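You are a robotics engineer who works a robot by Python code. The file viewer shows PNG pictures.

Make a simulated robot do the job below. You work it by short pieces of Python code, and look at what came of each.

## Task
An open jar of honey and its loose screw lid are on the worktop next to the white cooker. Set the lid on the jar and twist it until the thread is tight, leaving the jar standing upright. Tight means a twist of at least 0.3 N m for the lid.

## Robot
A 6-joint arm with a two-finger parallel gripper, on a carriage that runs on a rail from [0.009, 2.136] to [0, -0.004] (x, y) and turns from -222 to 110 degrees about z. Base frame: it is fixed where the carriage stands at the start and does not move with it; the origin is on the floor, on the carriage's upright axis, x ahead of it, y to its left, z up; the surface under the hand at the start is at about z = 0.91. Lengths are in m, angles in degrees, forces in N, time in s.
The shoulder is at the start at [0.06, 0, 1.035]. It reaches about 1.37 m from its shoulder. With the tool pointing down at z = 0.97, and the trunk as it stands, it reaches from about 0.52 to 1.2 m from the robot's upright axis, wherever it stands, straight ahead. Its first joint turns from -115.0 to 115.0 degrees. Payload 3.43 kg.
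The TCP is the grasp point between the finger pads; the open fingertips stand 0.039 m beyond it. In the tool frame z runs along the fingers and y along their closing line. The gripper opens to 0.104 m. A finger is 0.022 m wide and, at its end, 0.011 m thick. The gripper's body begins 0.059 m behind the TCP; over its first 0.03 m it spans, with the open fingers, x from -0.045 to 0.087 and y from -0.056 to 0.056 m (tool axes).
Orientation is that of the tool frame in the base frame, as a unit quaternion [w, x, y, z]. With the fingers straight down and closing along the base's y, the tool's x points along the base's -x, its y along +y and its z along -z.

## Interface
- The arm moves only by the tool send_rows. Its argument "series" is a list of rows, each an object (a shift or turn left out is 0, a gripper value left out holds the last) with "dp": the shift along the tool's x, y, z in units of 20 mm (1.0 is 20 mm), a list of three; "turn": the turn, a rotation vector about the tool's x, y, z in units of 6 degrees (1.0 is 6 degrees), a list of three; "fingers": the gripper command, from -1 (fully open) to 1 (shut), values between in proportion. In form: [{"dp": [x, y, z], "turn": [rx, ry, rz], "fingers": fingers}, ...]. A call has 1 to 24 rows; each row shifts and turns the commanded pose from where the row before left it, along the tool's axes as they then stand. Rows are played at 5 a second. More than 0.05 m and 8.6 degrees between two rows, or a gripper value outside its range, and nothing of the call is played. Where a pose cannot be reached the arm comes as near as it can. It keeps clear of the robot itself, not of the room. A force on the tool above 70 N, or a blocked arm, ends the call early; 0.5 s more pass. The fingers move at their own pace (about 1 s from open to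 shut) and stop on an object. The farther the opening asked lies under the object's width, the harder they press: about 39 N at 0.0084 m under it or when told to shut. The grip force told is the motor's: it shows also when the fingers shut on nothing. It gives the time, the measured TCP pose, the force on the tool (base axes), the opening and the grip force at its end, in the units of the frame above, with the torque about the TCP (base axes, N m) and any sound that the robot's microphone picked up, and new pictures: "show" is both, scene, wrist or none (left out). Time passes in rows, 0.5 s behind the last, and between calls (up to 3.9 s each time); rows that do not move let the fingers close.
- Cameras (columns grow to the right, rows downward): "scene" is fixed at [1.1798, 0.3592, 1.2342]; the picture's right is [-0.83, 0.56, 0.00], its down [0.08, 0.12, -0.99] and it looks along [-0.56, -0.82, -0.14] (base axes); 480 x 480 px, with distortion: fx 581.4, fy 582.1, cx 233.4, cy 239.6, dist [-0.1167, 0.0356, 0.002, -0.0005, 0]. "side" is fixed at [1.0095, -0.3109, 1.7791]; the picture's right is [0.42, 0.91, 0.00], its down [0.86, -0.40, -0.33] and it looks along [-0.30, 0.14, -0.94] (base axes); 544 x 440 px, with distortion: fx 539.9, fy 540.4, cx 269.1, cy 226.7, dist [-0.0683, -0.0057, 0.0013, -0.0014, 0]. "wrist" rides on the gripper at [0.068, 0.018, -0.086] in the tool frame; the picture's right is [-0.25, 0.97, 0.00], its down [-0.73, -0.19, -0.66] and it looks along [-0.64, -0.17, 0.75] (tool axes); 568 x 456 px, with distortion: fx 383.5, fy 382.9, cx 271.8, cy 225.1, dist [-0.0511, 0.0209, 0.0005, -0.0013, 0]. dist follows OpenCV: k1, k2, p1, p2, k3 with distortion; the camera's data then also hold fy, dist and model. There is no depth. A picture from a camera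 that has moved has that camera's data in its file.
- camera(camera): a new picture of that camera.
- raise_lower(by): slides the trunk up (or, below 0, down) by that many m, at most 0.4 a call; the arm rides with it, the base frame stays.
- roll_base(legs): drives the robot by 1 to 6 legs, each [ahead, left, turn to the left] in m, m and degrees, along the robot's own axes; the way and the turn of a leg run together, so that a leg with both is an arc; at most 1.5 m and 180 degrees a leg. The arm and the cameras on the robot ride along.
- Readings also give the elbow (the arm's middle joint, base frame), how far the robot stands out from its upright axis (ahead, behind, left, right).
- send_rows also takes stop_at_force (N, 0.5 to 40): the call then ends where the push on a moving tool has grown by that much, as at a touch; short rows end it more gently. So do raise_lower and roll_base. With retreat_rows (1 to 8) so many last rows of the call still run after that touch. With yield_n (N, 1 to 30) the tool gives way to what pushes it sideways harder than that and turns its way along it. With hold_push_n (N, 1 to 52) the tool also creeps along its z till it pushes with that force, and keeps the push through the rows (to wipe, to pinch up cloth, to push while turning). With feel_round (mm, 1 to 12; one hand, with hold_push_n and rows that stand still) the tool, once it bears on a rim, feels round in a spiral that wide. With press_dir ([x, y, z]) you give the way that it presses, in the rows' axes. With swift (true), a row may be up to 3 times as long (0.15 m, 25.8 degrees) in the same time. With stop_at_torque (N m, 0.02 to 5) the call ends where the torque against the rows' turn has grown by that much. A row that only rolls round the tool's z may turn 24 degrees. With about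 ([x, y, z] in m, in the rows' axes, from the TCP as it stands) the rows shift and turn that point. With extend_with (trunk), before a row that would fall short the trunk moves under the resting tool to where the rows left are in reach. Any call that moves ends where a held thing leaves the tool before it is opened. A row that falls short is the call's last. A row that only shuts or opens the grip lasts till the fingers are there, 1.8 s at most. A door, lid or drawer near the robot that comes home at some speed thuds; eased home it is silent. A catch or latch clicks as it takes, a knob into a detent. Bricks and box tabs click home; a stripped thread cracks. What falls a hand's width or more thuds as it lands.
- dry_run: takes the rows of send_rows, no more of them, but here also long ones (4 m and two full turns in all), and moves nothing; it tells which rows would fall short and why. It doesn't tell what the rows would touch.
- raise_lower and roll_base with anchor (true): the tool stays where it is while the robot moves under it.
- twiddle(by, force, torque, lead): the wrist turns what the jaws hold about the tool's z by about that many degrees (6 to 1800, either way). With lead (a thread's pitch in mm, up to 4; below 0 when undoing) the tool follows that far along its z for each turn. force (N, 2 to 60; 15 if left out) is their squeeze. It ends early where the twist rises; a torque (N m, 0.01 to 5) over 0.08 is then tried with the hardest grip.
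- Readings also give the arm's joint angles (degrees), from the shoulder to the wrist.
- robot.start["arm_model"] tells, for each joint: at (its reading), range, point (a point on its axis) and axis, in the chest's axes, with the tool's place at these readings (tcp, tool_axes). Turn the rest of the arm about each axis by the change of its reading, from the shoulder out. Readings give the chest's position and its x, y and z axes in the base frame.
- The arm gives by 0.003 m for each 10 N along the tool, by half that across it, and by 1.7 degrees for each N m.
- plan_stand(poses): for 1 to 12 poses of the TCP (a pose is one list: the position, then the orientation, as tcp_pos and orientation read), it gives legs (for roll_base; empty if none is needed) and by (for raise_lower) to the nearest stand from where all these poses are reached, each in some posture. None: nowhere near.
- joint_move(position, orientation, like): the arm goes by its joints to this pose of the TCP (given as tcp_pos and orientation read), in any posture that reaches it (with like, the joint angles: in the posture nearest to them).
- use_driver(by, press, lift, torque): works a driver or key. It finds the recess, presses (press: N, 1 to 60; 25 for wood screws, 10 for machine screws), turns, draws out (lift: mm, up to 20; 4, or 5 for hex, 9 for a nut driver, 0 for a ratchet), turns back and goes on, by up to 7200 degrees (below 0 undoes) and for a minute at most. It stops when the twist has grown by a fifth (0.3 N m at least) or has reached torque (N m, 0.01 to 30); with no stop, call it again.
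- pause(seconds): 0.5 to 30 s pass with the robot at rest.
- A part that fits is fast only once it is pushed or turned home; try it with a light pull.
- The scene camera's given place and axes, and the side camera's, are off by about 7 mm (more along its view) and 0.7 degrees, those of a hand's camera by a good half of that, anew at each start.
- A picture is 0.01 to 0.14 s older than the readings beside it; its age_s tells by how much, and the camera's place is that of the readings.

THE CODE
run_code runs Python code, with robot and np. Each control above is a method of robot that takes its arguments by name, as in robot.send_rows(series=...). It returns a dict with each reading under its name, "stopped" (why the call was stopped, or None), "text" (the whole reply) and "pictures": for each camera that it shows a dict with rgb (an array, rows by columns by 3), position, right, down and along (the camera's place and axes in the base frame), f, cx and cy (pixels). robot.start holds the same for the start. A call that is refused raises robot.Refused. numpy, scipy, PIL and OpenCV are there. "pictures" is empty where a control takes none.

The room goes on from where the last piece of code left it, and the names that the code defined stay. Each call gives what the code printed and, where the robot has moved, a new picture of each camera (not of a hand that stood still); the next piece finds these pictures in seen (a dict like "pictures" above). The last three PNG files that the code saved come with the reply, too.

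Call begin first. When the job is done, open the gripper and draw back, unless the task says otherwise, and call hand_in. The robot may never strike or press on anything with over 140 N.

Request:
begin()

```text
The code runs in /workdir/runs/start0.
time_s: 0.0
tcp_pos: [0.6759, -0.0579, 1.2245]
orientation: [0.001, 0.0, 1.0, 0.001]
wrist_force: [0.2, 0.5, -0.8]
wrist_torque: [-0.01, -0.02, -0.04]
width: 0.1041
grip_force: 0.1
joint angles: [5.4, 15.5, 0.0, 112.7, 0.0, 51.7, -5.3]
elbow: [0.2878, -0.0229, 1.6879]
trunk travel left (down, up): [-0.65, 0.34]
robot x, y, heading: [-0.0006, -0.0015, 0.2]
stands out: [0.738, 0.293, 2.367, 0.247]
chest position: [-0.0003, 0.0009, 1.0354]
chest axes: [[1.0, 0.0, 0.0], [0.0, 1.0, 0.0], [0.0, 0.0, 1.0]]
at 0 s; pictures: scene, wrist, side
```

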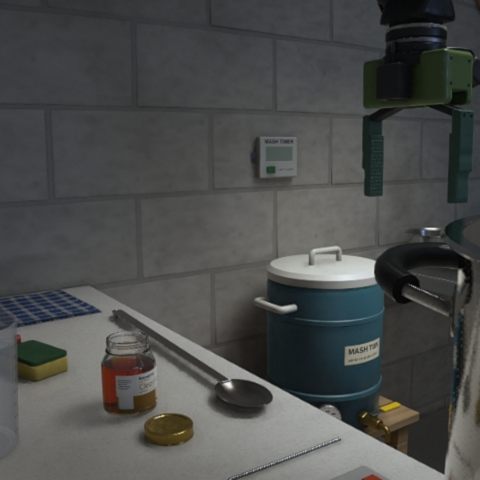

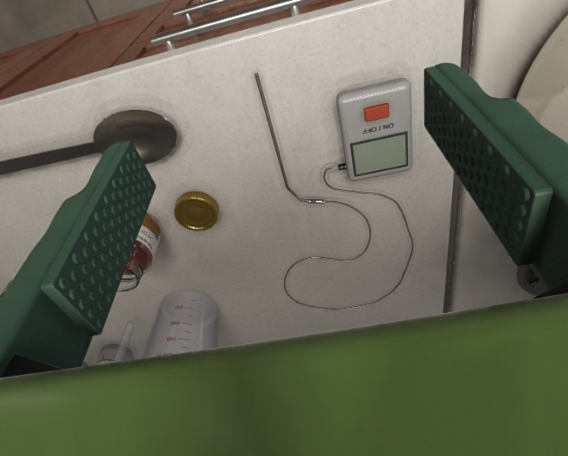

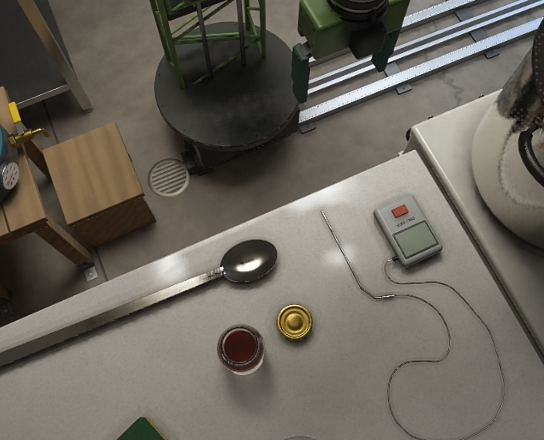

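```python
import cv2, json
from PIL import Image
s=robot.start
for k,v in s.items():
    if k!='pictures': print(k, v)
for n,p in s['pictures'].items():
    print(n,{k:(v if k!='rgb' else v.shape) for k,v in p.items()})
def crop(p,x0,y0,x1,y1,sc,name):
    im=Image.fromarray(p['rgb'][y0:y1,x0:x1]).resize(((x1-x0)*sc,(y1-y0)*sc),Image.BICUBIC); im.save(name)
P=s['pictures']
crop(P['scene'],80,310,220,460,6,'a.png')
crop(P['side'],200,285,330,395,7,'b.png')
crop(P['wrist'],100,170,240,310,6,'c.png')
```

```text
stopped None
text time_s: 0.0
tcp_pos: [0.6759, -0.0579, 1.2245]
orientation: [0.001, 0.0, 1.0, 0.001]
wrist_force: [0.2, 0.5, -0.8]
wrist_torque: [-0.01, -0.02, -0.04]
width: 0.1041
grip_force: 0.1
joint angles: [5.4, 15.5, 0.0, 112.7, 0.0, 51.7, -5.3]
elbow: [0.2878, -0.0229, 1.6879]
trunk travel left (down, up): [-0.65, 0.34]
robot x, y, heading: [-0.0006, -0.0015, 0.2]
stands out: [0.738, 0.293, 2.367, 0.247]
chest position: [-0.0003, 0.0009, 1.0354]
chest axes: [[1.0, 0.0, 0.0], [0.0, 1.0, 0.0], [0.0, 0.0, 1.0]]
time_s 0.0
tcp_pos [0.6759, -0.0579, 1.2245]
orientation [0.001, 0.0, 1.0, 0.001]
wrist_force [0.2, 0.5, -0.8]
wrist_torque [-0.01, -0.02, -0.04]
width 0.1041
grip_force 0.1
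joint angles [5.4, 15.5, 0.0, 112.7, 0.0, 51.7, -5.3]
elbow [0.2878, -0.0229, 1.6879]
trunk travel left (down, up) [-0.65, 0.34]
robot x, y, heading [-0.0006, -0.0015, 0.2]
stands out [0.738, 0.293, 2.367, 0.247]
chest position [-0.0003, 0.0009, 1.0354]
chest axes [[1.0, 0.0, 0.0], [0.0, 1.0, 0.0], [0.0, 0.0, 1.0]]
arm_model {'at': [5.35, 15.54, 0.0, 112.74, 0.0, 51.73, -5.35], 'range': [[-112.0, 112.0], [-18.0, 155.0], [0.0, 0.0], [2.0, 147.0], [-164.0, 164.0], [-115.0, 115.0], [-172.0, 172.0]], 'point': [[0.06, 0.0, -0.1], [0.06, 0.0, 0.0], [0.1152, -0.0052, 0.1994], [0.2885, -0.0214, 0.6524], [0.4322, -0.0349, 0.5976], [0.6767, -0.0578, 0.4039], [0.6767, -0.0578, 0.3339]], 'axis': [[0.0, 0.0, -1.0], [0.0933, 0.9956, 0.0], [0.0, 0.0, 0.0], [0.0933, 0.9956, 0.0], [0.7817, -0.0732, -0.6194], [0.0932, 0.9956, 0.0], [0.0001, 0.0, -1.0]], 'slides': [False, False, False, False, False, False, False], 'tcp': [0.6767, -0.0578, 0.1894], 'tool_axes': [[-1.0, 0.0, -0.0001], [0.0, 1.0, 0.0], [0.0001, 0.0, -1.0]]}
scene {'position': array([1.1798, 0.3592, 1.2342]), 'right': array([-0.8279,  0.5609,  0.    ]), 'down': array([ 0.0797,  0.1177, -0.9898]), 'along': array([-0.5552, -0.8195, -0.1421]), 'f': 581.4, 'cx': 233.4, 'cy': 239.6, 'fy': 582.1, 'dist': array([-0.1167,  0.0356,  0.002 , -0.0005,  0.    ]), 'model': 'radial', 'age_s': 0.048, 'rgb': (480, 480, 3)}
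wrist {'position': array([ 0.6089, -0.0405,  1.3114]), 'right': array([2.530e-01, 9.675e-01, 4.000e-04]), 'down': array([ 0.7296, -0.1911,  0.6566]), 'along': array([ 0.6353, -0.1659, -0.7542]), 'f': 383.5, 'cx': 271.8, 'cy': 225.1, 'fy': 382.9, 'dist': array([-0.0511,  0.0209,  0.0005, -0.0013,  0.    ]), 'model': 'radial', 'age_s': 0.02, 'rgb': (456, 568, 3)}
side {'position': array([ 1.0095, -0.3109,  1.7791]), 'right': array([0.4202, 0.9074, 0.    ]), 'down': array([ 0.857 , -0.3969, -0.3288]), 'along': array([-0.2984,  0.1382, -0.9444]), 'f': 539.9, 'cx': 269.1, 'cy': 226.7, 'fy': 540.4, 'dist': array([-0.0683, -0.0057,  0.0013, -0.0014,  0.    ]), 'model': 'radial', 'age_s': 0.024, 'rgb': (440, 544, 3)}
at 0 s; pictures: a.png, b.png, c.png
```

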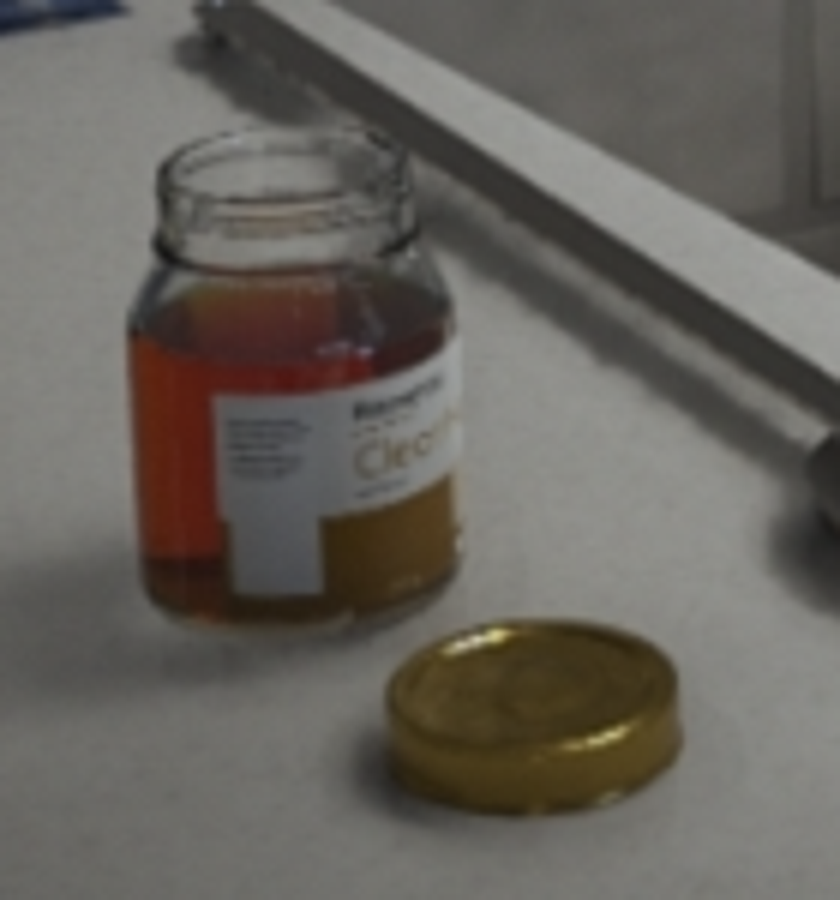

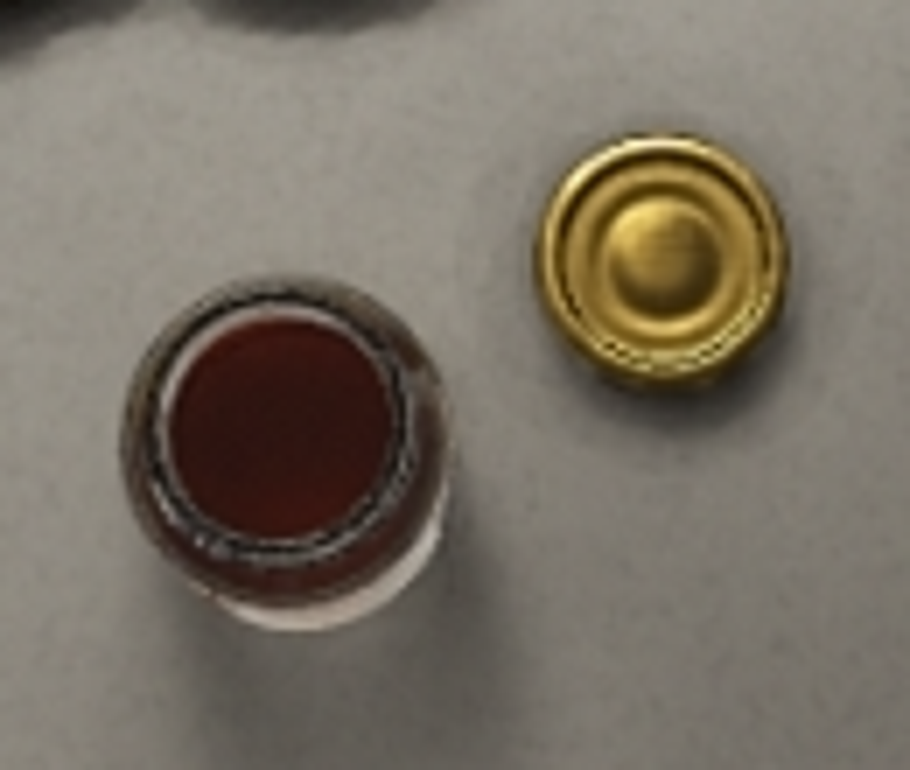

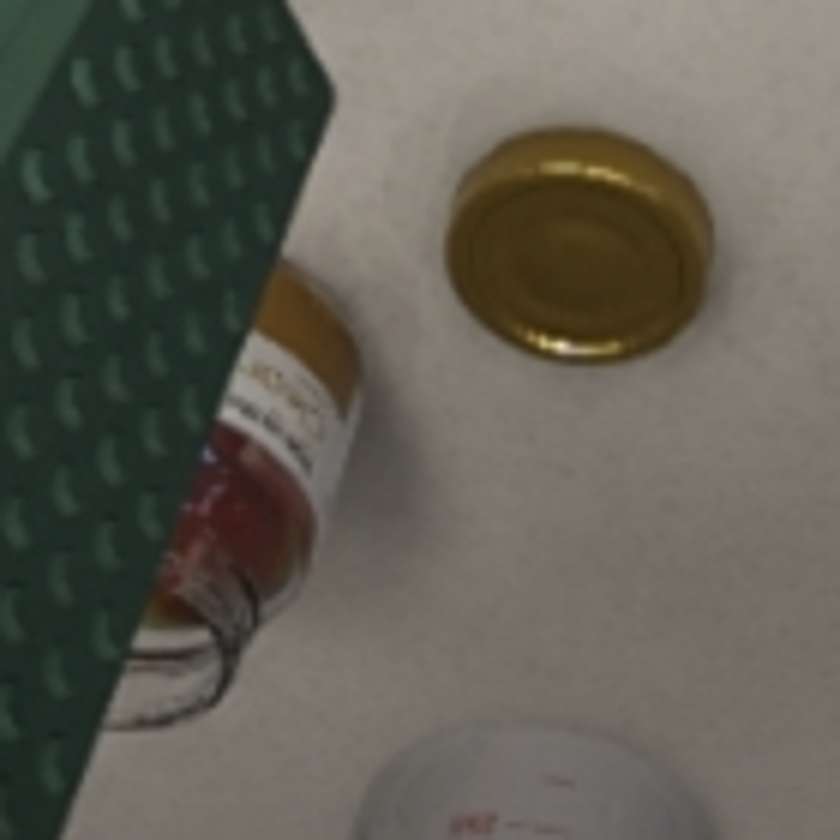

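```python
from scipy.spatial.transform import Rotation as Rot
def K(p): return np.array([[p['f'],0,p['cx']],[0,p.get('fy',p['f']),p['cy']],[0,0,1.]])
def Rc(p):
    M=np.array([p['right'],p['down'],p['along']],float); U,_,Vt=np.linalg.svd(M); return U@Vt
def ray(p,u,v):
    x=cv2.undistortPoints(np.array([[[u,v]]],float),K(p),np.array(p['dist'],float))[0,0]
    d=Rc(p).T@np.array([x[0],x[1],1.]); return np.array(p['position'],float),d/np.linalg.norm(d)
def proj(p,X):
    X=np.atleast_2d(X).astype(float); Xc=(X-np.array(p['position']))@Rc(p).T
    return cv2.projectPoints(Xc,np.zeros(3),np.zeros(3),K(p),np.array(p['dist'],float))[0][:,0]
def onz(p,u,v,z):
    o,d=ray(p,u,v); return o+d*(z-o[2])/d[2]
def tri(rs):
    A=np.zeros((3,3));b=np.zeros(3)
    for o,d in rs:
        M=np.eye(3)-np.outer(d,d);A+=M;b+=M@o
    X=np.linalg.solve(A,b); return X,[np.linalg.norm(np.cross(X-o,d)) for o,d in rs]
lid=[ray(P['scene'],80+533/6,310+686/6),ray(P['side'],200+661/7,285+255/7),ray(P['wrist'],100+578/6,170+265/6)]
print(tri(lid))
jar=[ray(P['scene'],80+284/6,310+172/6),ray(P['side'],200+282/7,285+428/7)]
print(tri(jar))
for z in (0.91,0.925):
  print(z,onz(P['scene'],80+533/6,310+686/6,z),onz(P['side'],200+661/7,285+255/7,z),onz(P['wrist'],100+578/6,170+265/6,z))
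for n,(u,v) in dict(spoon=(248,261),therm=(410,230),probe=(325,212),probe2=(372,297),beaker=(300,438),sponge=(142,420),edge1=(300,200),edge2=(0,328)).items(): print(n,onz(P['side'],u,v,0.91))
```

```text
(array([ 0.8922901 , -0.21440391,  0.92335659]), [np.float64(0.008014173996635647), np.float64(0.007869289625257915), np.float64(0.0021446694700014515)])
(array([ 0.90167981, -0.30648999,  1.00439181]), [np.float64(0.008605918214120276), np.float64(0.008605918214120175)])
0.91 [ 0.87187064 -0.23650276  0.91      ] [ 0.89838324 -0.21447188  0.91      ] [ 0.90204337 -0.22275242  0.91      ]
0.925 [ 0.88611783 -0.20894094  0.925     ] [ 0.90030103 -0.21613616  0.925     ] [ 0.89108884 -0.21594179  0.925     ]
spoon [ 0.77504127 -0.24109421  0.91      ]
therm [0.84155821 0.03253769 0.91      ]
probe [ 0.75106881 -0.08506978  0.91      ]
probe2 [ 0.91612009 -0.0819726   0.91      ]
beaker [ 1.06156841 -0.28325854  0.91      ]
sponge [ 0.93718301 -0.49166537  0.91      ]
edge1 [ 0.71296563 -0.11446345  0.91      ]
edge2 [ 0.7089457  -0.65434346  0.91      ]
at 0 s; pictures: none, as the robot has not moved
```

```python
last=robot.start
def q2R(q): return Rot.from_quat([q[1],q[2],q[3],q[0]]).as_matrix()
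def R2q(R):
    x,y,z,w=Rot.from_matrix(R).as_quat(); return [w,x,y,z]
R0=np.diag([-1.,1,-1])
def Rdown(a): # a: degrees about tool z (clockwise from above)
    return R0@Rot.from_euler('z',a,degrees=True).as_matrix()
def cur(): return np.array(last['tcp_pos'],float),q2R(last['orientation'])
def mkrows(pos,R,step=0.025,ang=7.5,fingers=None,nmin=1,start=None):
    p0,Ra=start if start else cur()
    rv=Rot.from_matrix(Ra.T@R).as_rotvec(); d=np.array(pos)-p0
    n=max(nmin,int(np.ceil(np.linalg.norm(d)/step)),int(np.ceil(np.degrees(np.linalg.norm(rv))/ang)))
    rows=[];Rk=Ra
    for i in range(n):
        r={'dp':(Rk.T@d/n/0.02).tolist(),'turn':(np.degrees(rv)/n/6).tolist()}
        if fingers is not None: r['fingers']=fingers
        rows.append(r); Rk=Rk@Rot.from_rotvec(rv/n).as_matrix()
    return rows
def brief(r):
    p,R=np.array(r['tcp_pos']),q2R(r['orientation'])
    e=Rot.from_matrix(R0.T@R).as_euler('ZYX',degrees=True)
    print('t',r['time_s'],'pos',p,'yaw/tilt',e.round(2),'F',r['wrist_force'],'T',r['wrist_torque'],'w',r['width'],'g',r['grip_force'],'J',r.get('joint angles'),'stopped',r['stopped'])
def send(rows,**kw):
    global last
    last=robot.send_rows(series=rows,**kw); brief(last); return last
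def goto(pos,R,step=0.025,ang=7.5,fingers=None,nmin=1,**kw):
    rows=mkrows(pos,R,step,ang,fingers,nmin)
    while rows:
        r=send(rows[:24],**kw); rows=rows[24:]
        if r['stopped']: print(r['text']); break
    return last
views=[]
def snap(cam='wrist'):
    r=robot.camera(camera=cam); p=r['pictures'][cam]
    p=dict(p); p['tcp'],p['Rt']=cur(); 
    if cam=='wrist': views.append(p)
    return p
goto([0.84,-0.22,1.20],Rdown(0))
v=snap(); print(v['position'],v['age_s'])
print(last['text'])
```

```text
t 2.6 pos [ 0.8408 -0.2207  1.1984] yaw/tilt [ 0.   -0.11 -0.11] F [0.7, 1.0, -0.1] T [0.01, 0.02, 0.01] w 0.1041 g 0.0 J [15.8, 30.6, 0.0, 89.7, 0.0, 59.7, -15.8] stopped None
[ 0.7733 -0.2049  1.284 ] 0.041
time_s: 2.6
tcp_pos: [0.8408, -0.2207, 1.1984]
orientation: [0.001, 0.0, 1.0, 0.001]
wrist_force: [0.7, 1.0, -0.1]
wrist_torque: [0.01, 0.02, 0.01]
width: 0.1041
grip_force: 0.0
joint angles: [15.8, 30.6, 0.0, 89.7, 0.0, 59.7, -15.8]
elbow: [0.4339, -0.1051, 1.6056]
joints allow a turn about the tool's z of: [180.0, -150.0]
trunk travel left (down, up): [-0.65, 0.34]
robot x, y, heading: [-0.0006, -0.0015, 0.2]
stands out: [0.907, 0.292, 2.367, 0.287]
chest position: [-0.0001, 0.0009, 1.0354]
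chest axes: [[1.0, 0.0, -0.0002], [0.0, 1.0, 0.0], [0.0002, 0.0, 1.0]]
at 3 s; pictures: scene, wrist, side
```

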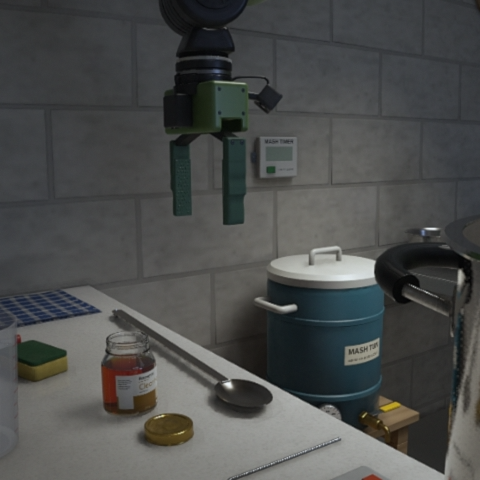

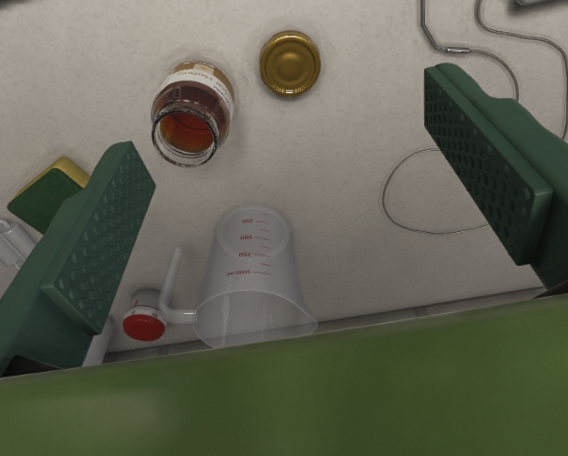

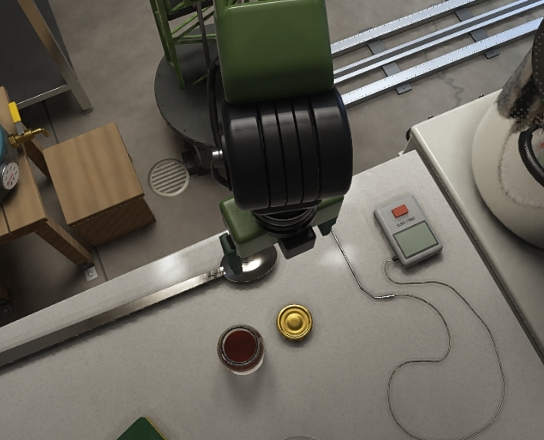

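```python
print('jug base',onz(v,252,232,0.91),onz(v,252,205,0.91), 'rim', [onz(v,255,322,z) for z in (1.05,1.08,1.1)])
print('jug rim scene', tri([ray(P['scene'],17,320),ray(v,255,291)]))
def look(pos,yaw,name):
    goto(pos,Rdown(yaw)); robot.pause(seconds=0.5); p=snap(); Image.fromarray(p['rgb']).resize((1136,912),Image.BICUBIC).save(name); return p
look([0.80,-0.255,1.11],0,'a.png')
look([0.87,-0.16,1.11],90,'b.png');
```

```text
jug base [ 1.09371085 -0.31552909  0.91      ] [ 1.05047981 -0.30263893  0.91      ] rim [array([ 1.09596224, -0.30732823,  1.05      ]), array([ 1.05459529, -0.2941964 ,  1.08      ]), array([ 1.02701732, -0.28544185,  1.1       ])]
jug rim scene (array([ 1.03448612, -0.28849569,  1.05745039]), [np.float64(0.0028393145544932776), np.float64(0.002839314554493194)])
t 4.0 pos [ 0.8004 -0.2547  1.1106] yaw/tilt [ 0.   -0.11 -0.11] F [0.6, -1.5, 0.0] T [0.01, -0.01, -0.03] w 0.1041 g 0.0 J [19.0, 32.2, 0.0, 99.1, 0.1, 48.7, -19.0] stopped None
t 7.6 pos [ 0.8692 -0.1593  1.1078] yaw/tilt [ 9.0e+01 -4.1e-01  8.0e-02] F [0.6, 0.2, -0.6] T [-0.01, 0.01, -0.02] w 0.1041 g 0.0 J [11.1, 35.1, 0.0, 93.2, -0.5, 51.7, 79.2] stopped None
at 8 s; pictures: scene, wrist, side, a.png, b.png
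```

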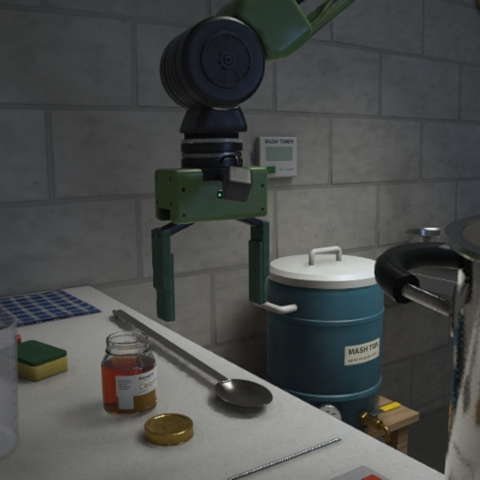

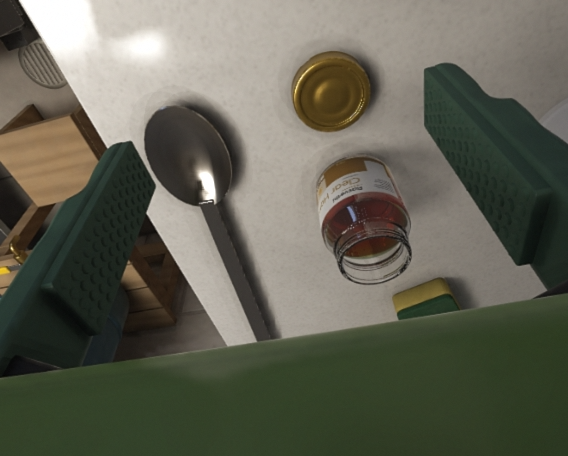

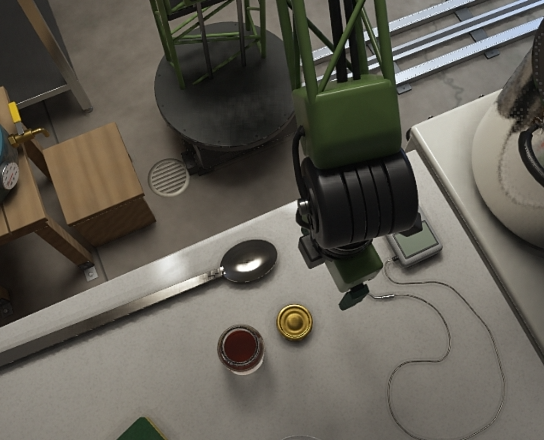

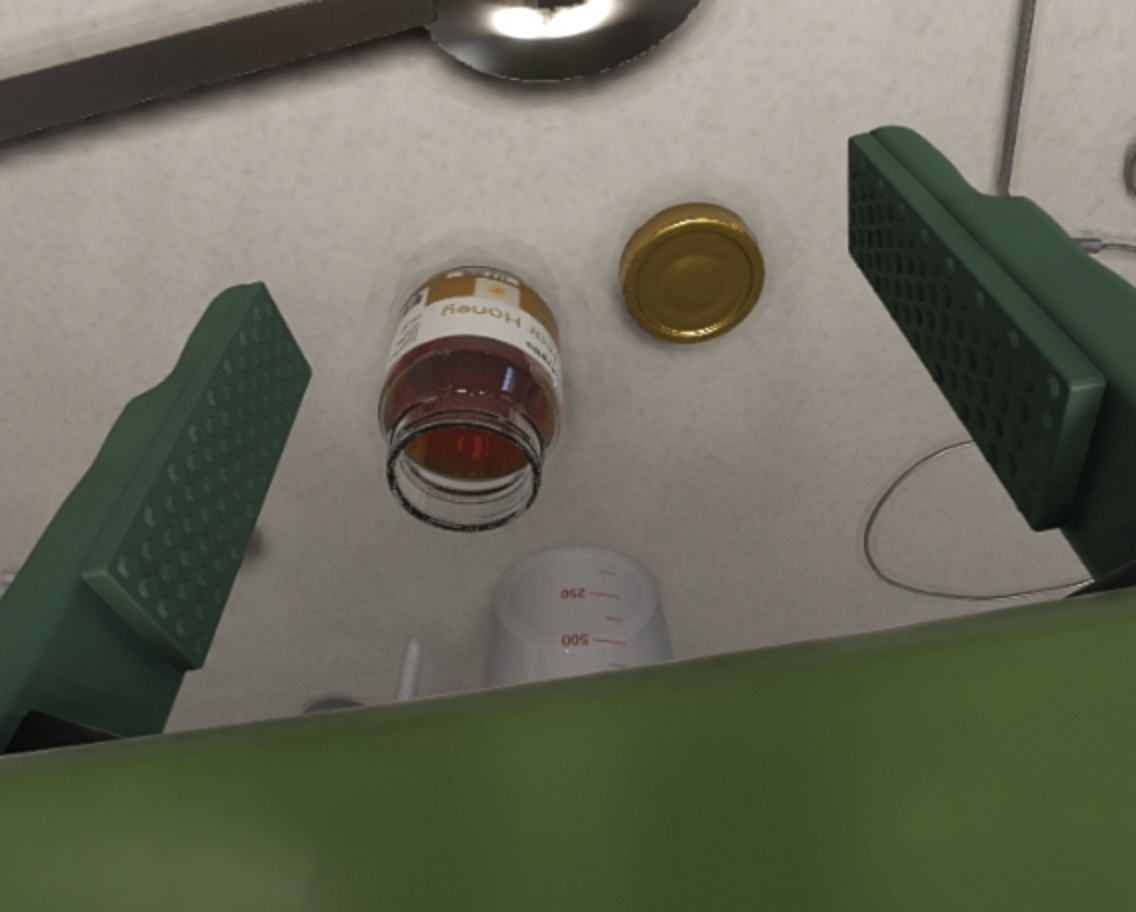

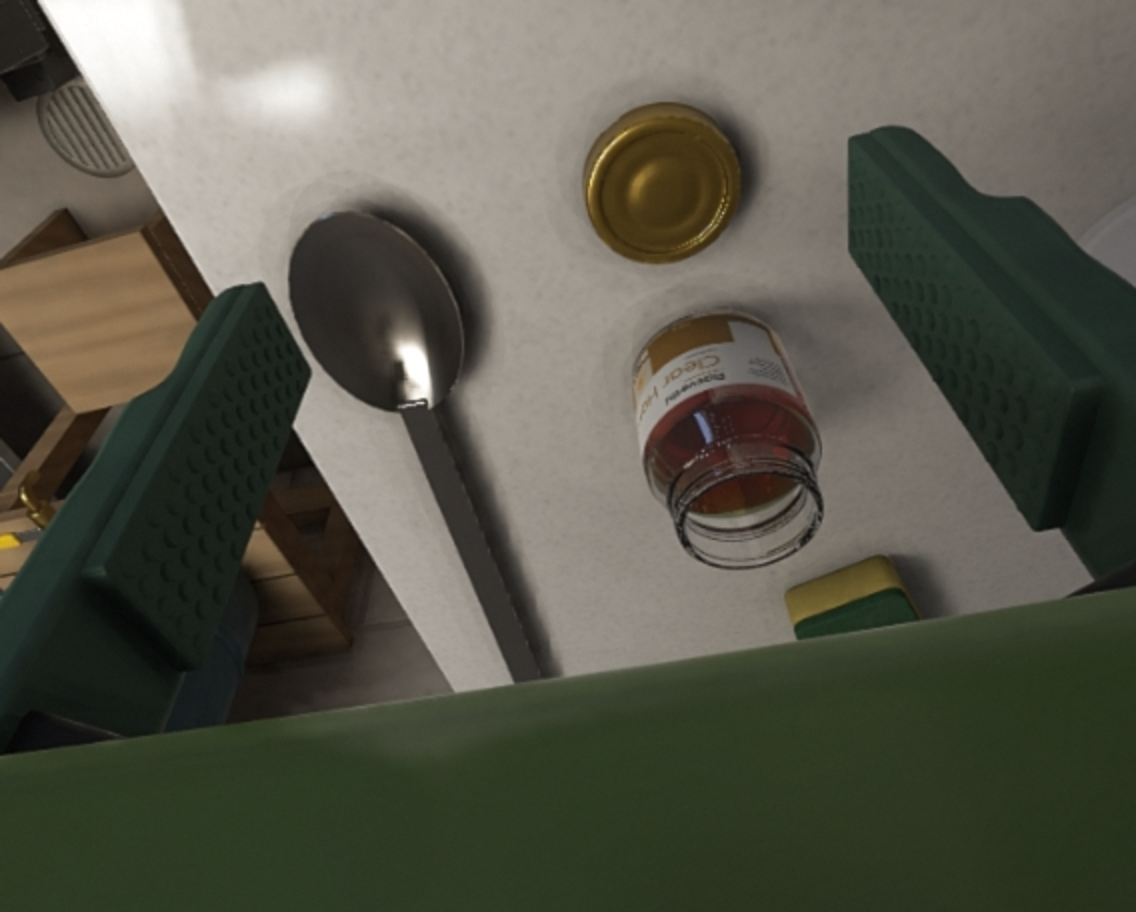

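```python
look([0.895,-0.25,1.08],90,'a.png')
goto([0.90,-0.25,1.15],Rdown(90))
look([0.94,-0.25,1.15],170,'b.png')
goto([0.90,-0.30,1.15],Rdown(40))
look([0.90,-0.34,1.12],-90,'c.png');
```

```text
t 9.3 pos [ 0.8944 -0.2516  1.0822] yaw/tilt [90.    0.32  0.16] F [-0.2, 0.2, 0.3] T [0.02, 0.01, 0.02] w 0.1041 g 0.1 J [16.8, 39.8, 0.0, 87.2, 0.4, 53.2, 72.9] stopped None
t 10.8 pos [ 0.8983 -0.2493  1.149 ] yaw/tilt [89.84 -0.32  0.32] F [0.6, -0.1, -1.1] T [0.0, 0.01, -0.01] w 0.1041 g 0.1 J [16.5, 37.3, 0.0, 83.1, -0.3, 59.8, 73.6] stopped None
t 13.3 pos [ 0.9418 -0.2491  1.1505] yaw/tilt [170.25   0.28   0.55] F [-0.2, -1.0, -0.2] T [-0.02, 0.01, 0.02] w 0.1041 g 0.1 J [15.9, 40.6, 0.0, 76.0, 0.6, 63.3, 154.3] stopped None
t 17.8 pos [ 0.9003 -0.3019  1.149 ] yaw/tilt [39.73 -0.33  0.25] F [0.1, 0.6, 0.2] T [0.0, -0.01, 0.05] w 0.1041 g 0.1 J [19.6, 38.5, 0.0, 80.3, -0.3, 60.9, 20.2] stopped None
t 20.9 pos [ 0.9009 -0.3275  1.13  ] yaw/tilt [-51.95  -0.21   0.1 ] F [0.6, 0.6, -0.6] T [0.03, 0.01, -0.06] w 0.1041 g 0.1 J [21.3, 40.1, 0.0, 79.7, 0.2, 60.1, -73.4] stopped None
at 21 s; pictures: scene, wrist, side, a.png, b.png, c.png
```

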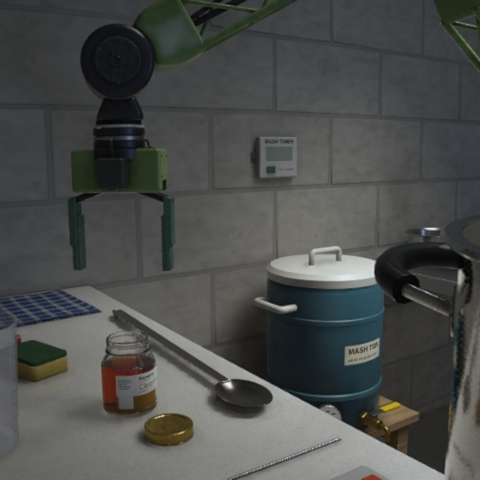

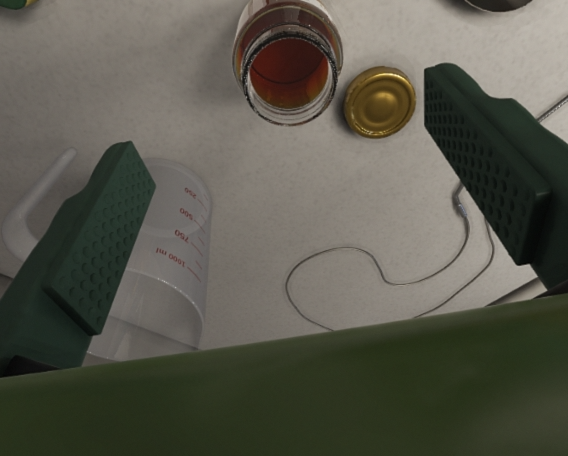

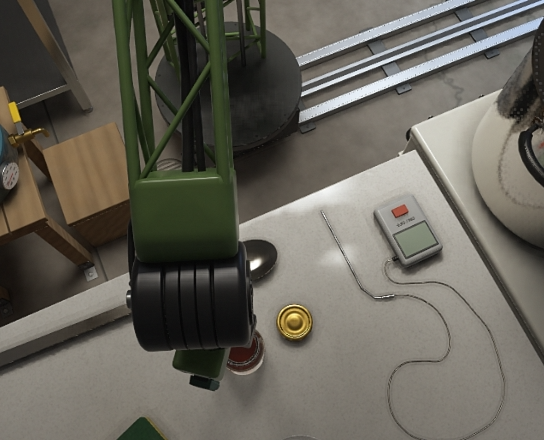

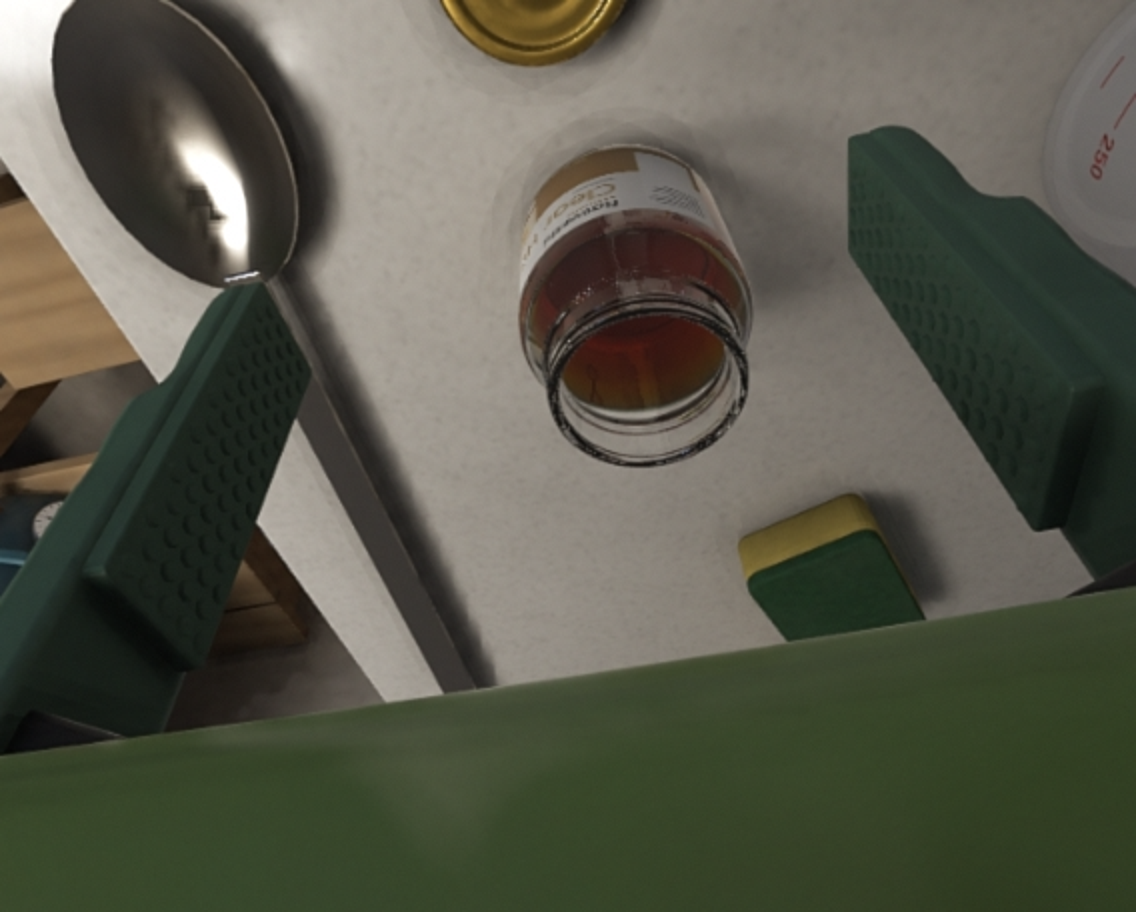

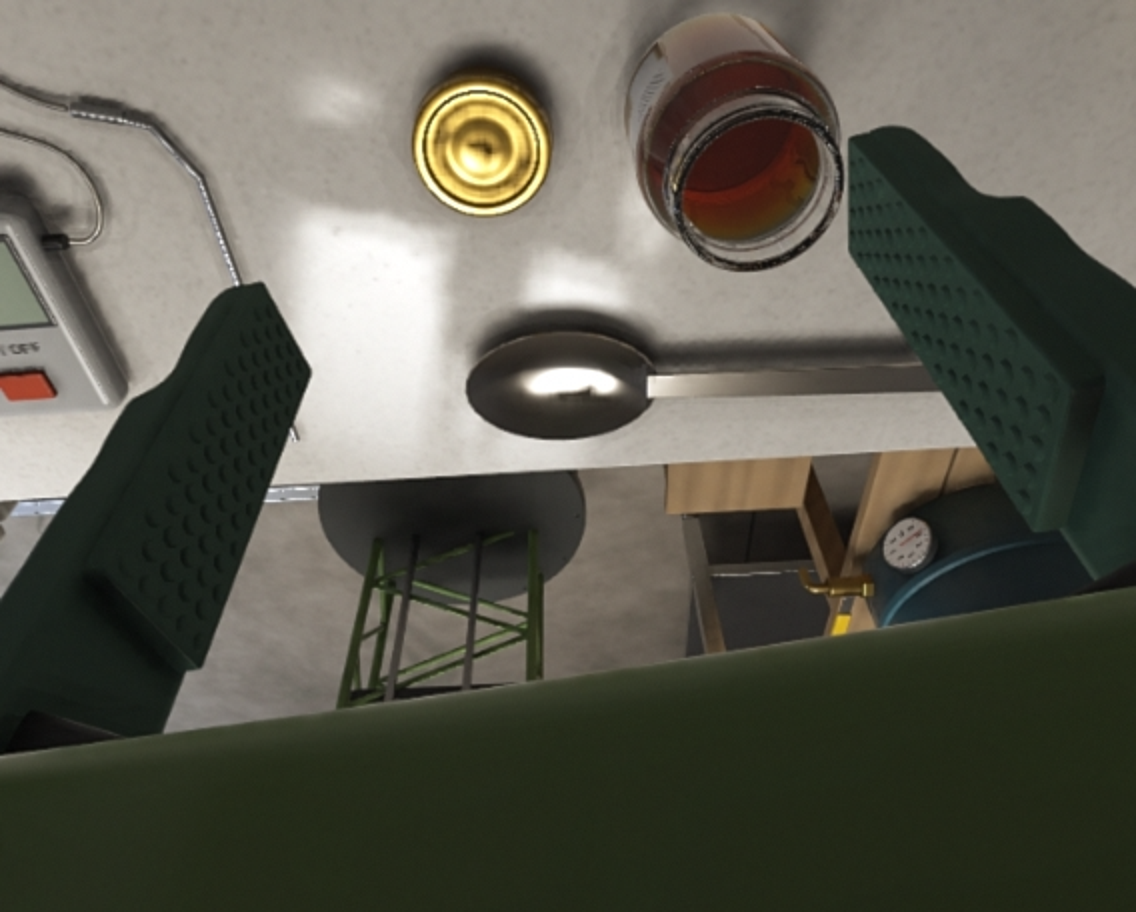

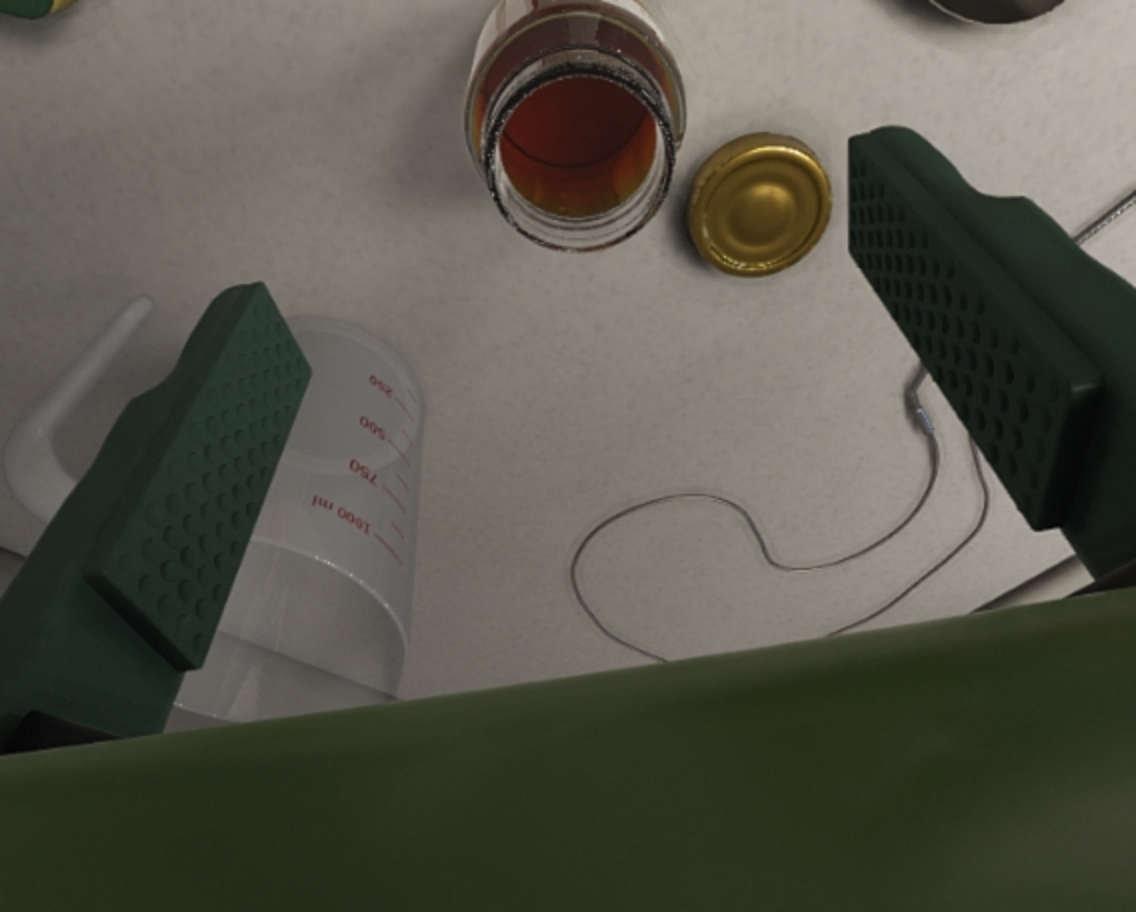

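```python
print(last['text'])
for i,p in enumerate(views):
    Rt=p['Rt']; print(i,p['tcp'],(Rt.T@(p['position']-p['tcp'])).round(4),(Rc(p)@Rt).round(3).tolist())
```

```text
time_s: 20.9
tcp_pos: [0.9009, -0.3275, 1.13]
orientation: [0.002, -0.438, 0.899, 0.0]
wrist_force: [0.6, 0.6, -0.6]
wrist_torque: [0.03, 0.01, -0.06]
width: 0.1041
grip_force: 0.1
joint angles: [21.3, 40.1, 0.0, 79.7, 0.2, 60.1, -73.4]
elbow: [0.5078, -0.1778, 1.5332]
out of reach, approached as far as the arm can: row 14 (row 14: the arm would meet the robot's body; short by 0.003 m and 7.0 degrees)
joints allow a turn about the tool's z of: [240.0, -100.0]
trunk travel left (down, up): [-0.65, 0.34]
robot x, y, heading: [-0.0006, -0.0015, 0.2]
stands out: [0.968, 0.292, 2.367, 0.394]
chest position: [-0.0002, 0.0009, 1.0354]
chest axes: [[1.0, 0.0, -0.0001], [0.0, 1.0, 0.0], [0.0001, 0.0, 1.0]]
0 [ 0.8408 -0.2207  1.1984] [ 0.0673  0.016  -0.0857] [[-0.253, 0.967, 0.002], [-0.731, -0.19, -0.656], [-0.634, -0.168, 0.755]]
1 [ 0.8004 -0.2547  1.1106] [ 0.0677  0.0175 -0.0867] [[-0.252, 0.968, 0.003], [-0.731, -0.188, -0.656], [-0.634, -0.168, 0.755]]
2 [ 0.8692 -0.1593  1.1078] [ 0.0655  0.0167 -0.0887] [[-0.253, 0.967, 0.003], [-0.731, -0.19, -0.656], [-0.634, -0.168, 0.755]]
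3 [ 0.8944 -0.2516  1.0822] [ 0.0687  0.0199 -0.085 ] [[-0.25, 0.968, -0.002], [-0.729, -0.19, -0.657], [-0.637, -0.163, 0.754]]
4 [ 0.9418 -0.2491  1.1505] [ 0.068   0.0182 -0.0863] [[-0.253, 0.967, -0.003], [-0.73, -0.193, -0.656], [-0.635, -0.164, 0.755]]
5 [ 0.9009 -0.3275  1.13  ] [ 0.0688  0.0163 -0.0862] [[-0.255, 0.967, -0.002], [-0.729, -0.194, -0.657], [-0.635, -0.166, 0.754]]
at 21 s; pictures: none, as the robot has not moved
```

```python
from scipy.optimize import least_squares
from scipy.ndimage import map_coordinates, gaussian_filter
def circ(c,r,n=72):
    a=np.linspace(0,2*np.pi,n,endpoint=False); return np.c_[c[0]+r*np.cos(a),c[1]+r*np.sin(a),np.full(n,c[2])]
jarc={0:(185,135),1:(465/2,476/2),2:(748/2,519/2),3:(647/2,387/2),4:(758/2,189/2),5:(580/2,158/2)}
lidc={0:(290,65),1:(692/2,279/2),2:(663/2,188/2),4:(482/2,149/2),5:(761/2,210/2)}
J0=tri([ray(views[i],*uv) for i,uv in jarc.items()]); L0=tri([ray(views[i],*uv) for i,uv in lidc.items()])
print(J0,L0)
def overlay(p,curves,c,half=70,sc=5):
    u,v=proj(p,c)[0]; x0=int(u-half);y0=int(v-half)
    M=np.array([[sc,0,-x0*sc+(sc-1)/2],[0,sc,-y0*sc+(sc-1)/2]],float)
    im=cv2.warpAffine(p['rgb'],M,(2*half*sc,2*half*sc),flags=cv2.INTER_CUBIC)
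    for C in curves:
        uv=proj(p,C) if C.shape[1]==3 else C
        for q in uv:
            w=M@np.r_[q,1]; cv2.circle(im,(int(round(w[0])),int(round(w[1]))),1,(0,255,0) if C.shape[1]==3 else (255,0,255),-1)
    return im
def grid(ims,nc,name):
    while len(ims)%nc: ims.append(np.zeros_like(ims[0]))
    Image.fromarray(np.vstack([np.hstack(ims[i:i+nc]) for i in range(0,len(ims),nc)])).save(name)
grid([overlay(p,[circ(J0[0],0.027)],J0[0],60,4) for p in views],3,'a.png')
grid([overlay(p,[circ(L0[0],0.0285)],L0[0],48,5) for p in views],3,'b.png')
```

```text
(array([ 0.90713487, -0.31452387,  0.99352821]), [np.float64(0.003899165155924445), np.float64(0.0022826025566914), np.float64(0.003296003743285236), np.float64(0.00349126933397714), np.float64(0.0022275097839250116), np.float64(0.0031551991294649214)]) (array([ 0.89867358, -0.21793258,  0.90872542]), [np.float64(0.0019186699757335903), np.float64(0.0012079863646628595), np.float64(0.0016735774150709558), np.float64(0.0013050341083730682), np.float64(0.001726590007858206)])
at 21 s; pictures: a.png, b.png
```

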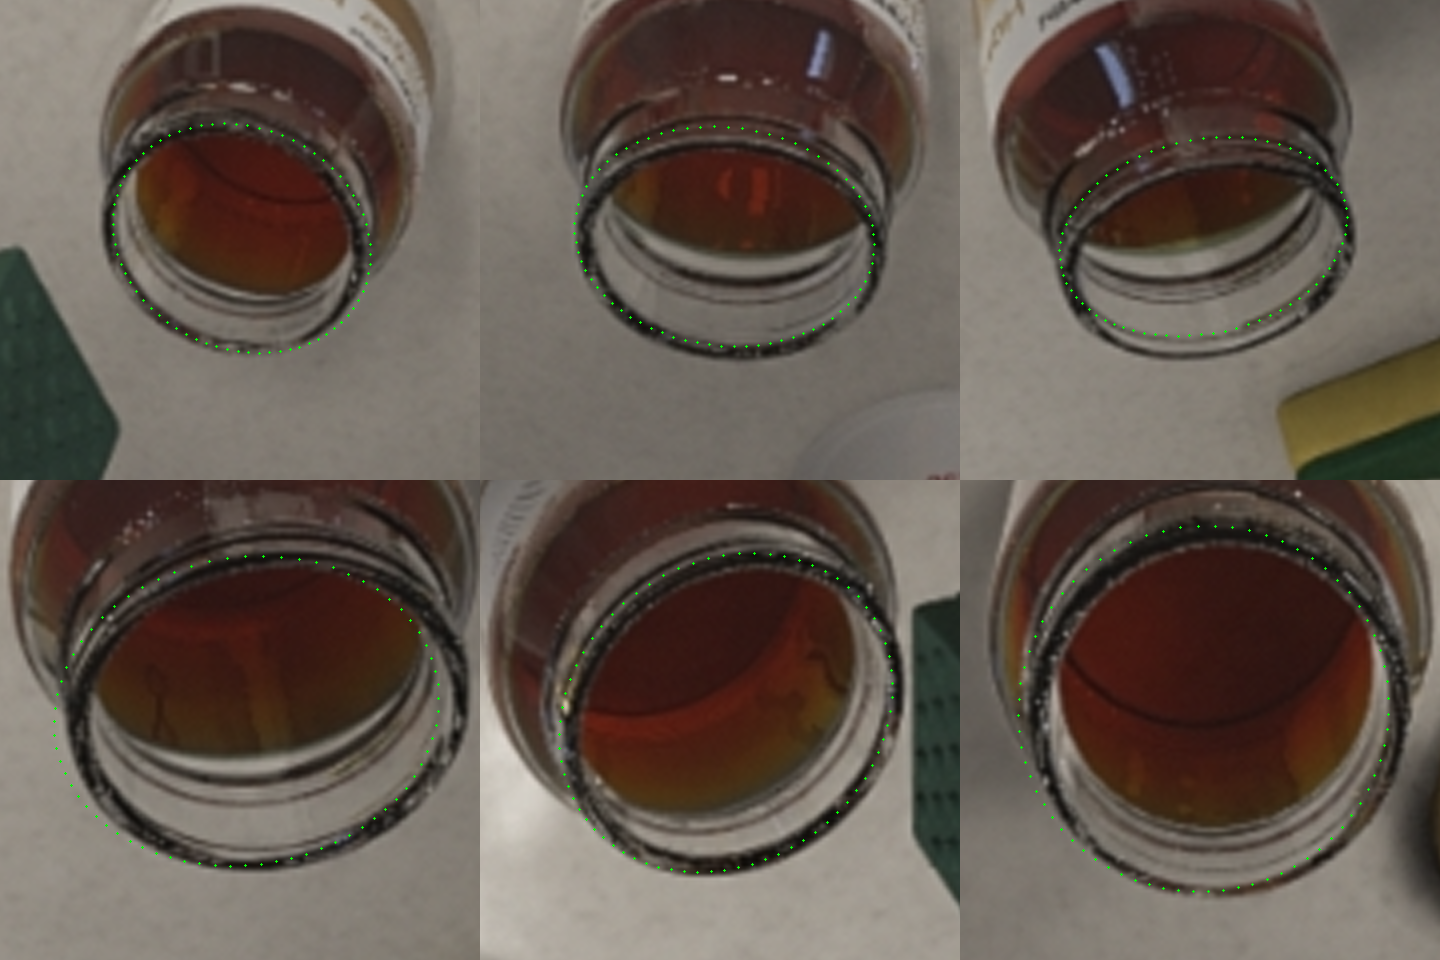

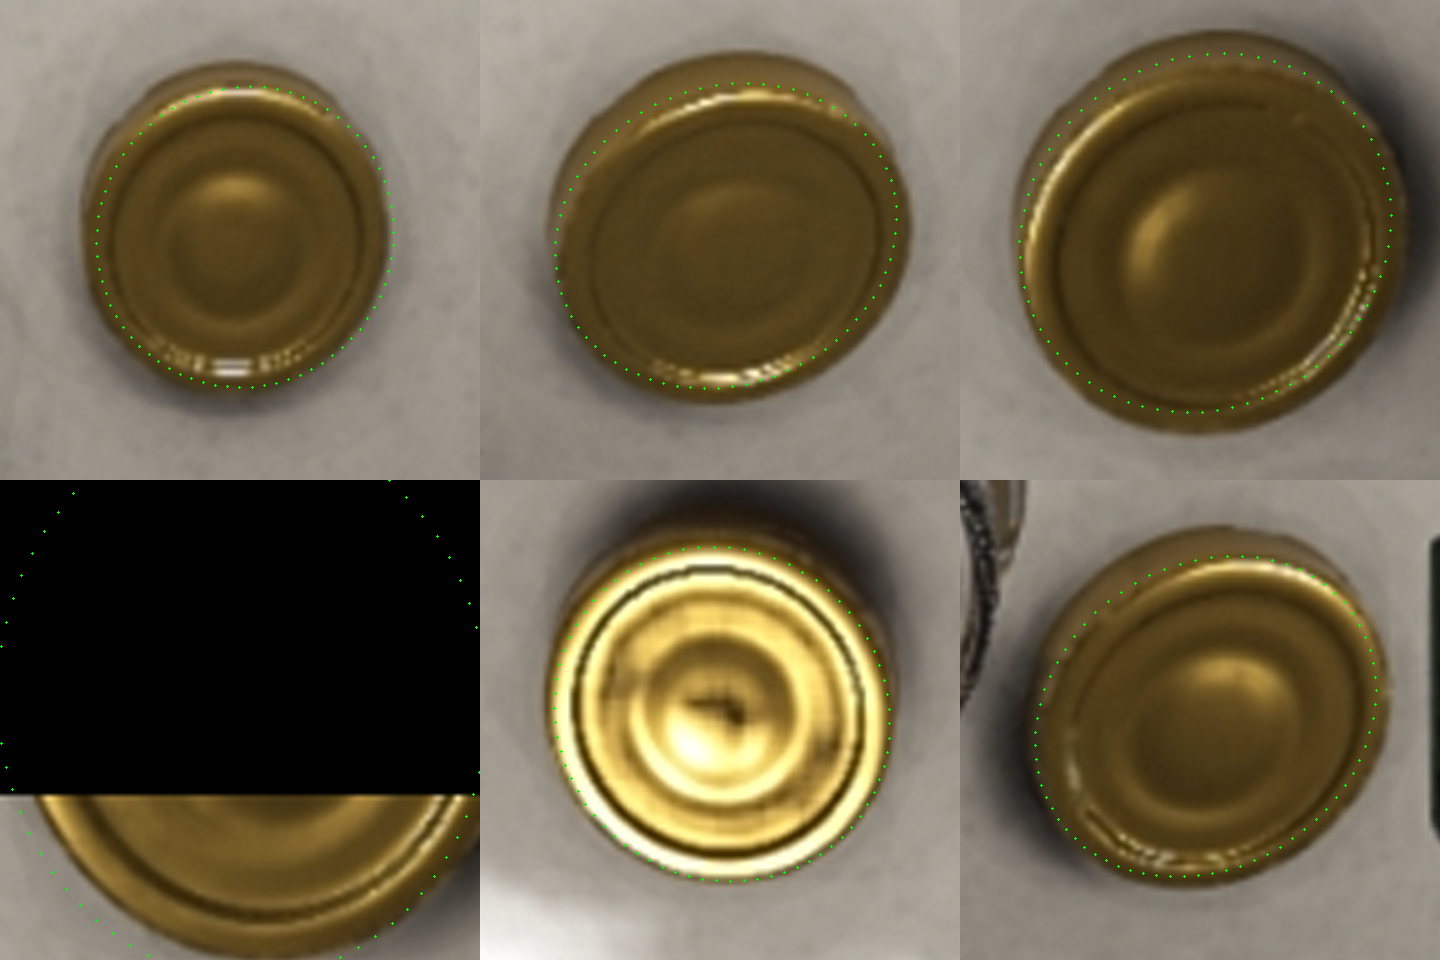

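```python
def rim_pts(p,uv0,z=0.995,r=0.0275,w=3.5):
    c=onz(p,*uv0,z); C=proj(p,circ(c,r,90)); 
    C=C+ (np.array(uv0)-(C.max(0)+C.min(0))/2)
    g=gaussian_filter(p['rgb'].astype(float).mean(2),0.6)
    for it in range(3):
        T=np.roll(C,-1,0)-np.roll(C,1,0); N=np.c_[T[:,1],-T[:,0]]; N/=np.linalg.norm(N,axis=1)[:,None]
        N*=np.sign(((C-C.mean(0))*N).sum(1))[:,None]
        ts=np.arange(-w,w+.01,.1); out=[];st=[]
        for q,n in zip(C,N):
            S=q+ts[:,None]*n; f=map_coordinates(g,[S[:,1],S[:,0]],order=3); d=np.gradient(f)
            k=d.argmax(); out.append(S[k]); st.append(d[k]*10)
        out=np.array(out); st=np.array(st)
        # robust affine refit
        A=np.c_[C-C.mean(0),np.ones(len(C))]
        f=lambda x:(((C+A@x.reshape(3,2))-out)*N).sum(1)*np.minimum(st/15,1)
        x=least_squares(lambda x:np.r_[f(x),x[:4]*3],np.zeros(6),loss='cauchy',f_scale=0.4).x
        C=C+A@x.reshape(3,2); w=max(w*0.6,1.5)
    ok=(np.abs(((C-out)*N).sum(1))<0.8)&(st>6)
    return out[ok]
rp={i:rim_pts(views[i],(np.array(uv)-0.25)) for i,uv in jarc.items()}
def lid_pts(p,uv0):
    a=p['rgb'].astype(float); ch=(a[...,0]+a[...,1])/2-a[...,2]; sat=gaussian_filter(ch/(a.mean(2)+10),0.5)
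    out=[]
    for an in np.linspace(0,2*np.pi,72,endpoint=False):
        n=np.array([np.cos(an),np.sin(an)]); ts=np.arange(24,46,.1); S=np.array(uv0)+ts[:,None]*n
        if S.min()<1: continue
        g=gaussian_filter(ch,0.5); f=map_coordinates(g,[S[:,1],S[:,0]],order=1)
        idx=np.where(f>25)[0]
        if len(idx)==0 or idx[-1]>len(ts)-15: continue
        out.append(S[idx[-1]])
    return np.array(out)
lp={i:lid_pts(views[i],uv) for i,uv in lidc.items()}
grid([overlay(views[i],[rp[i]],J0[0],60,4) for i in rp],3,'a.png')
grid([overlay(views[i],[lp[i]],L0[0],48,5) for i in lp],3,'b.png')
```

```text
at 21 s; pictures: a.png, b.png
```

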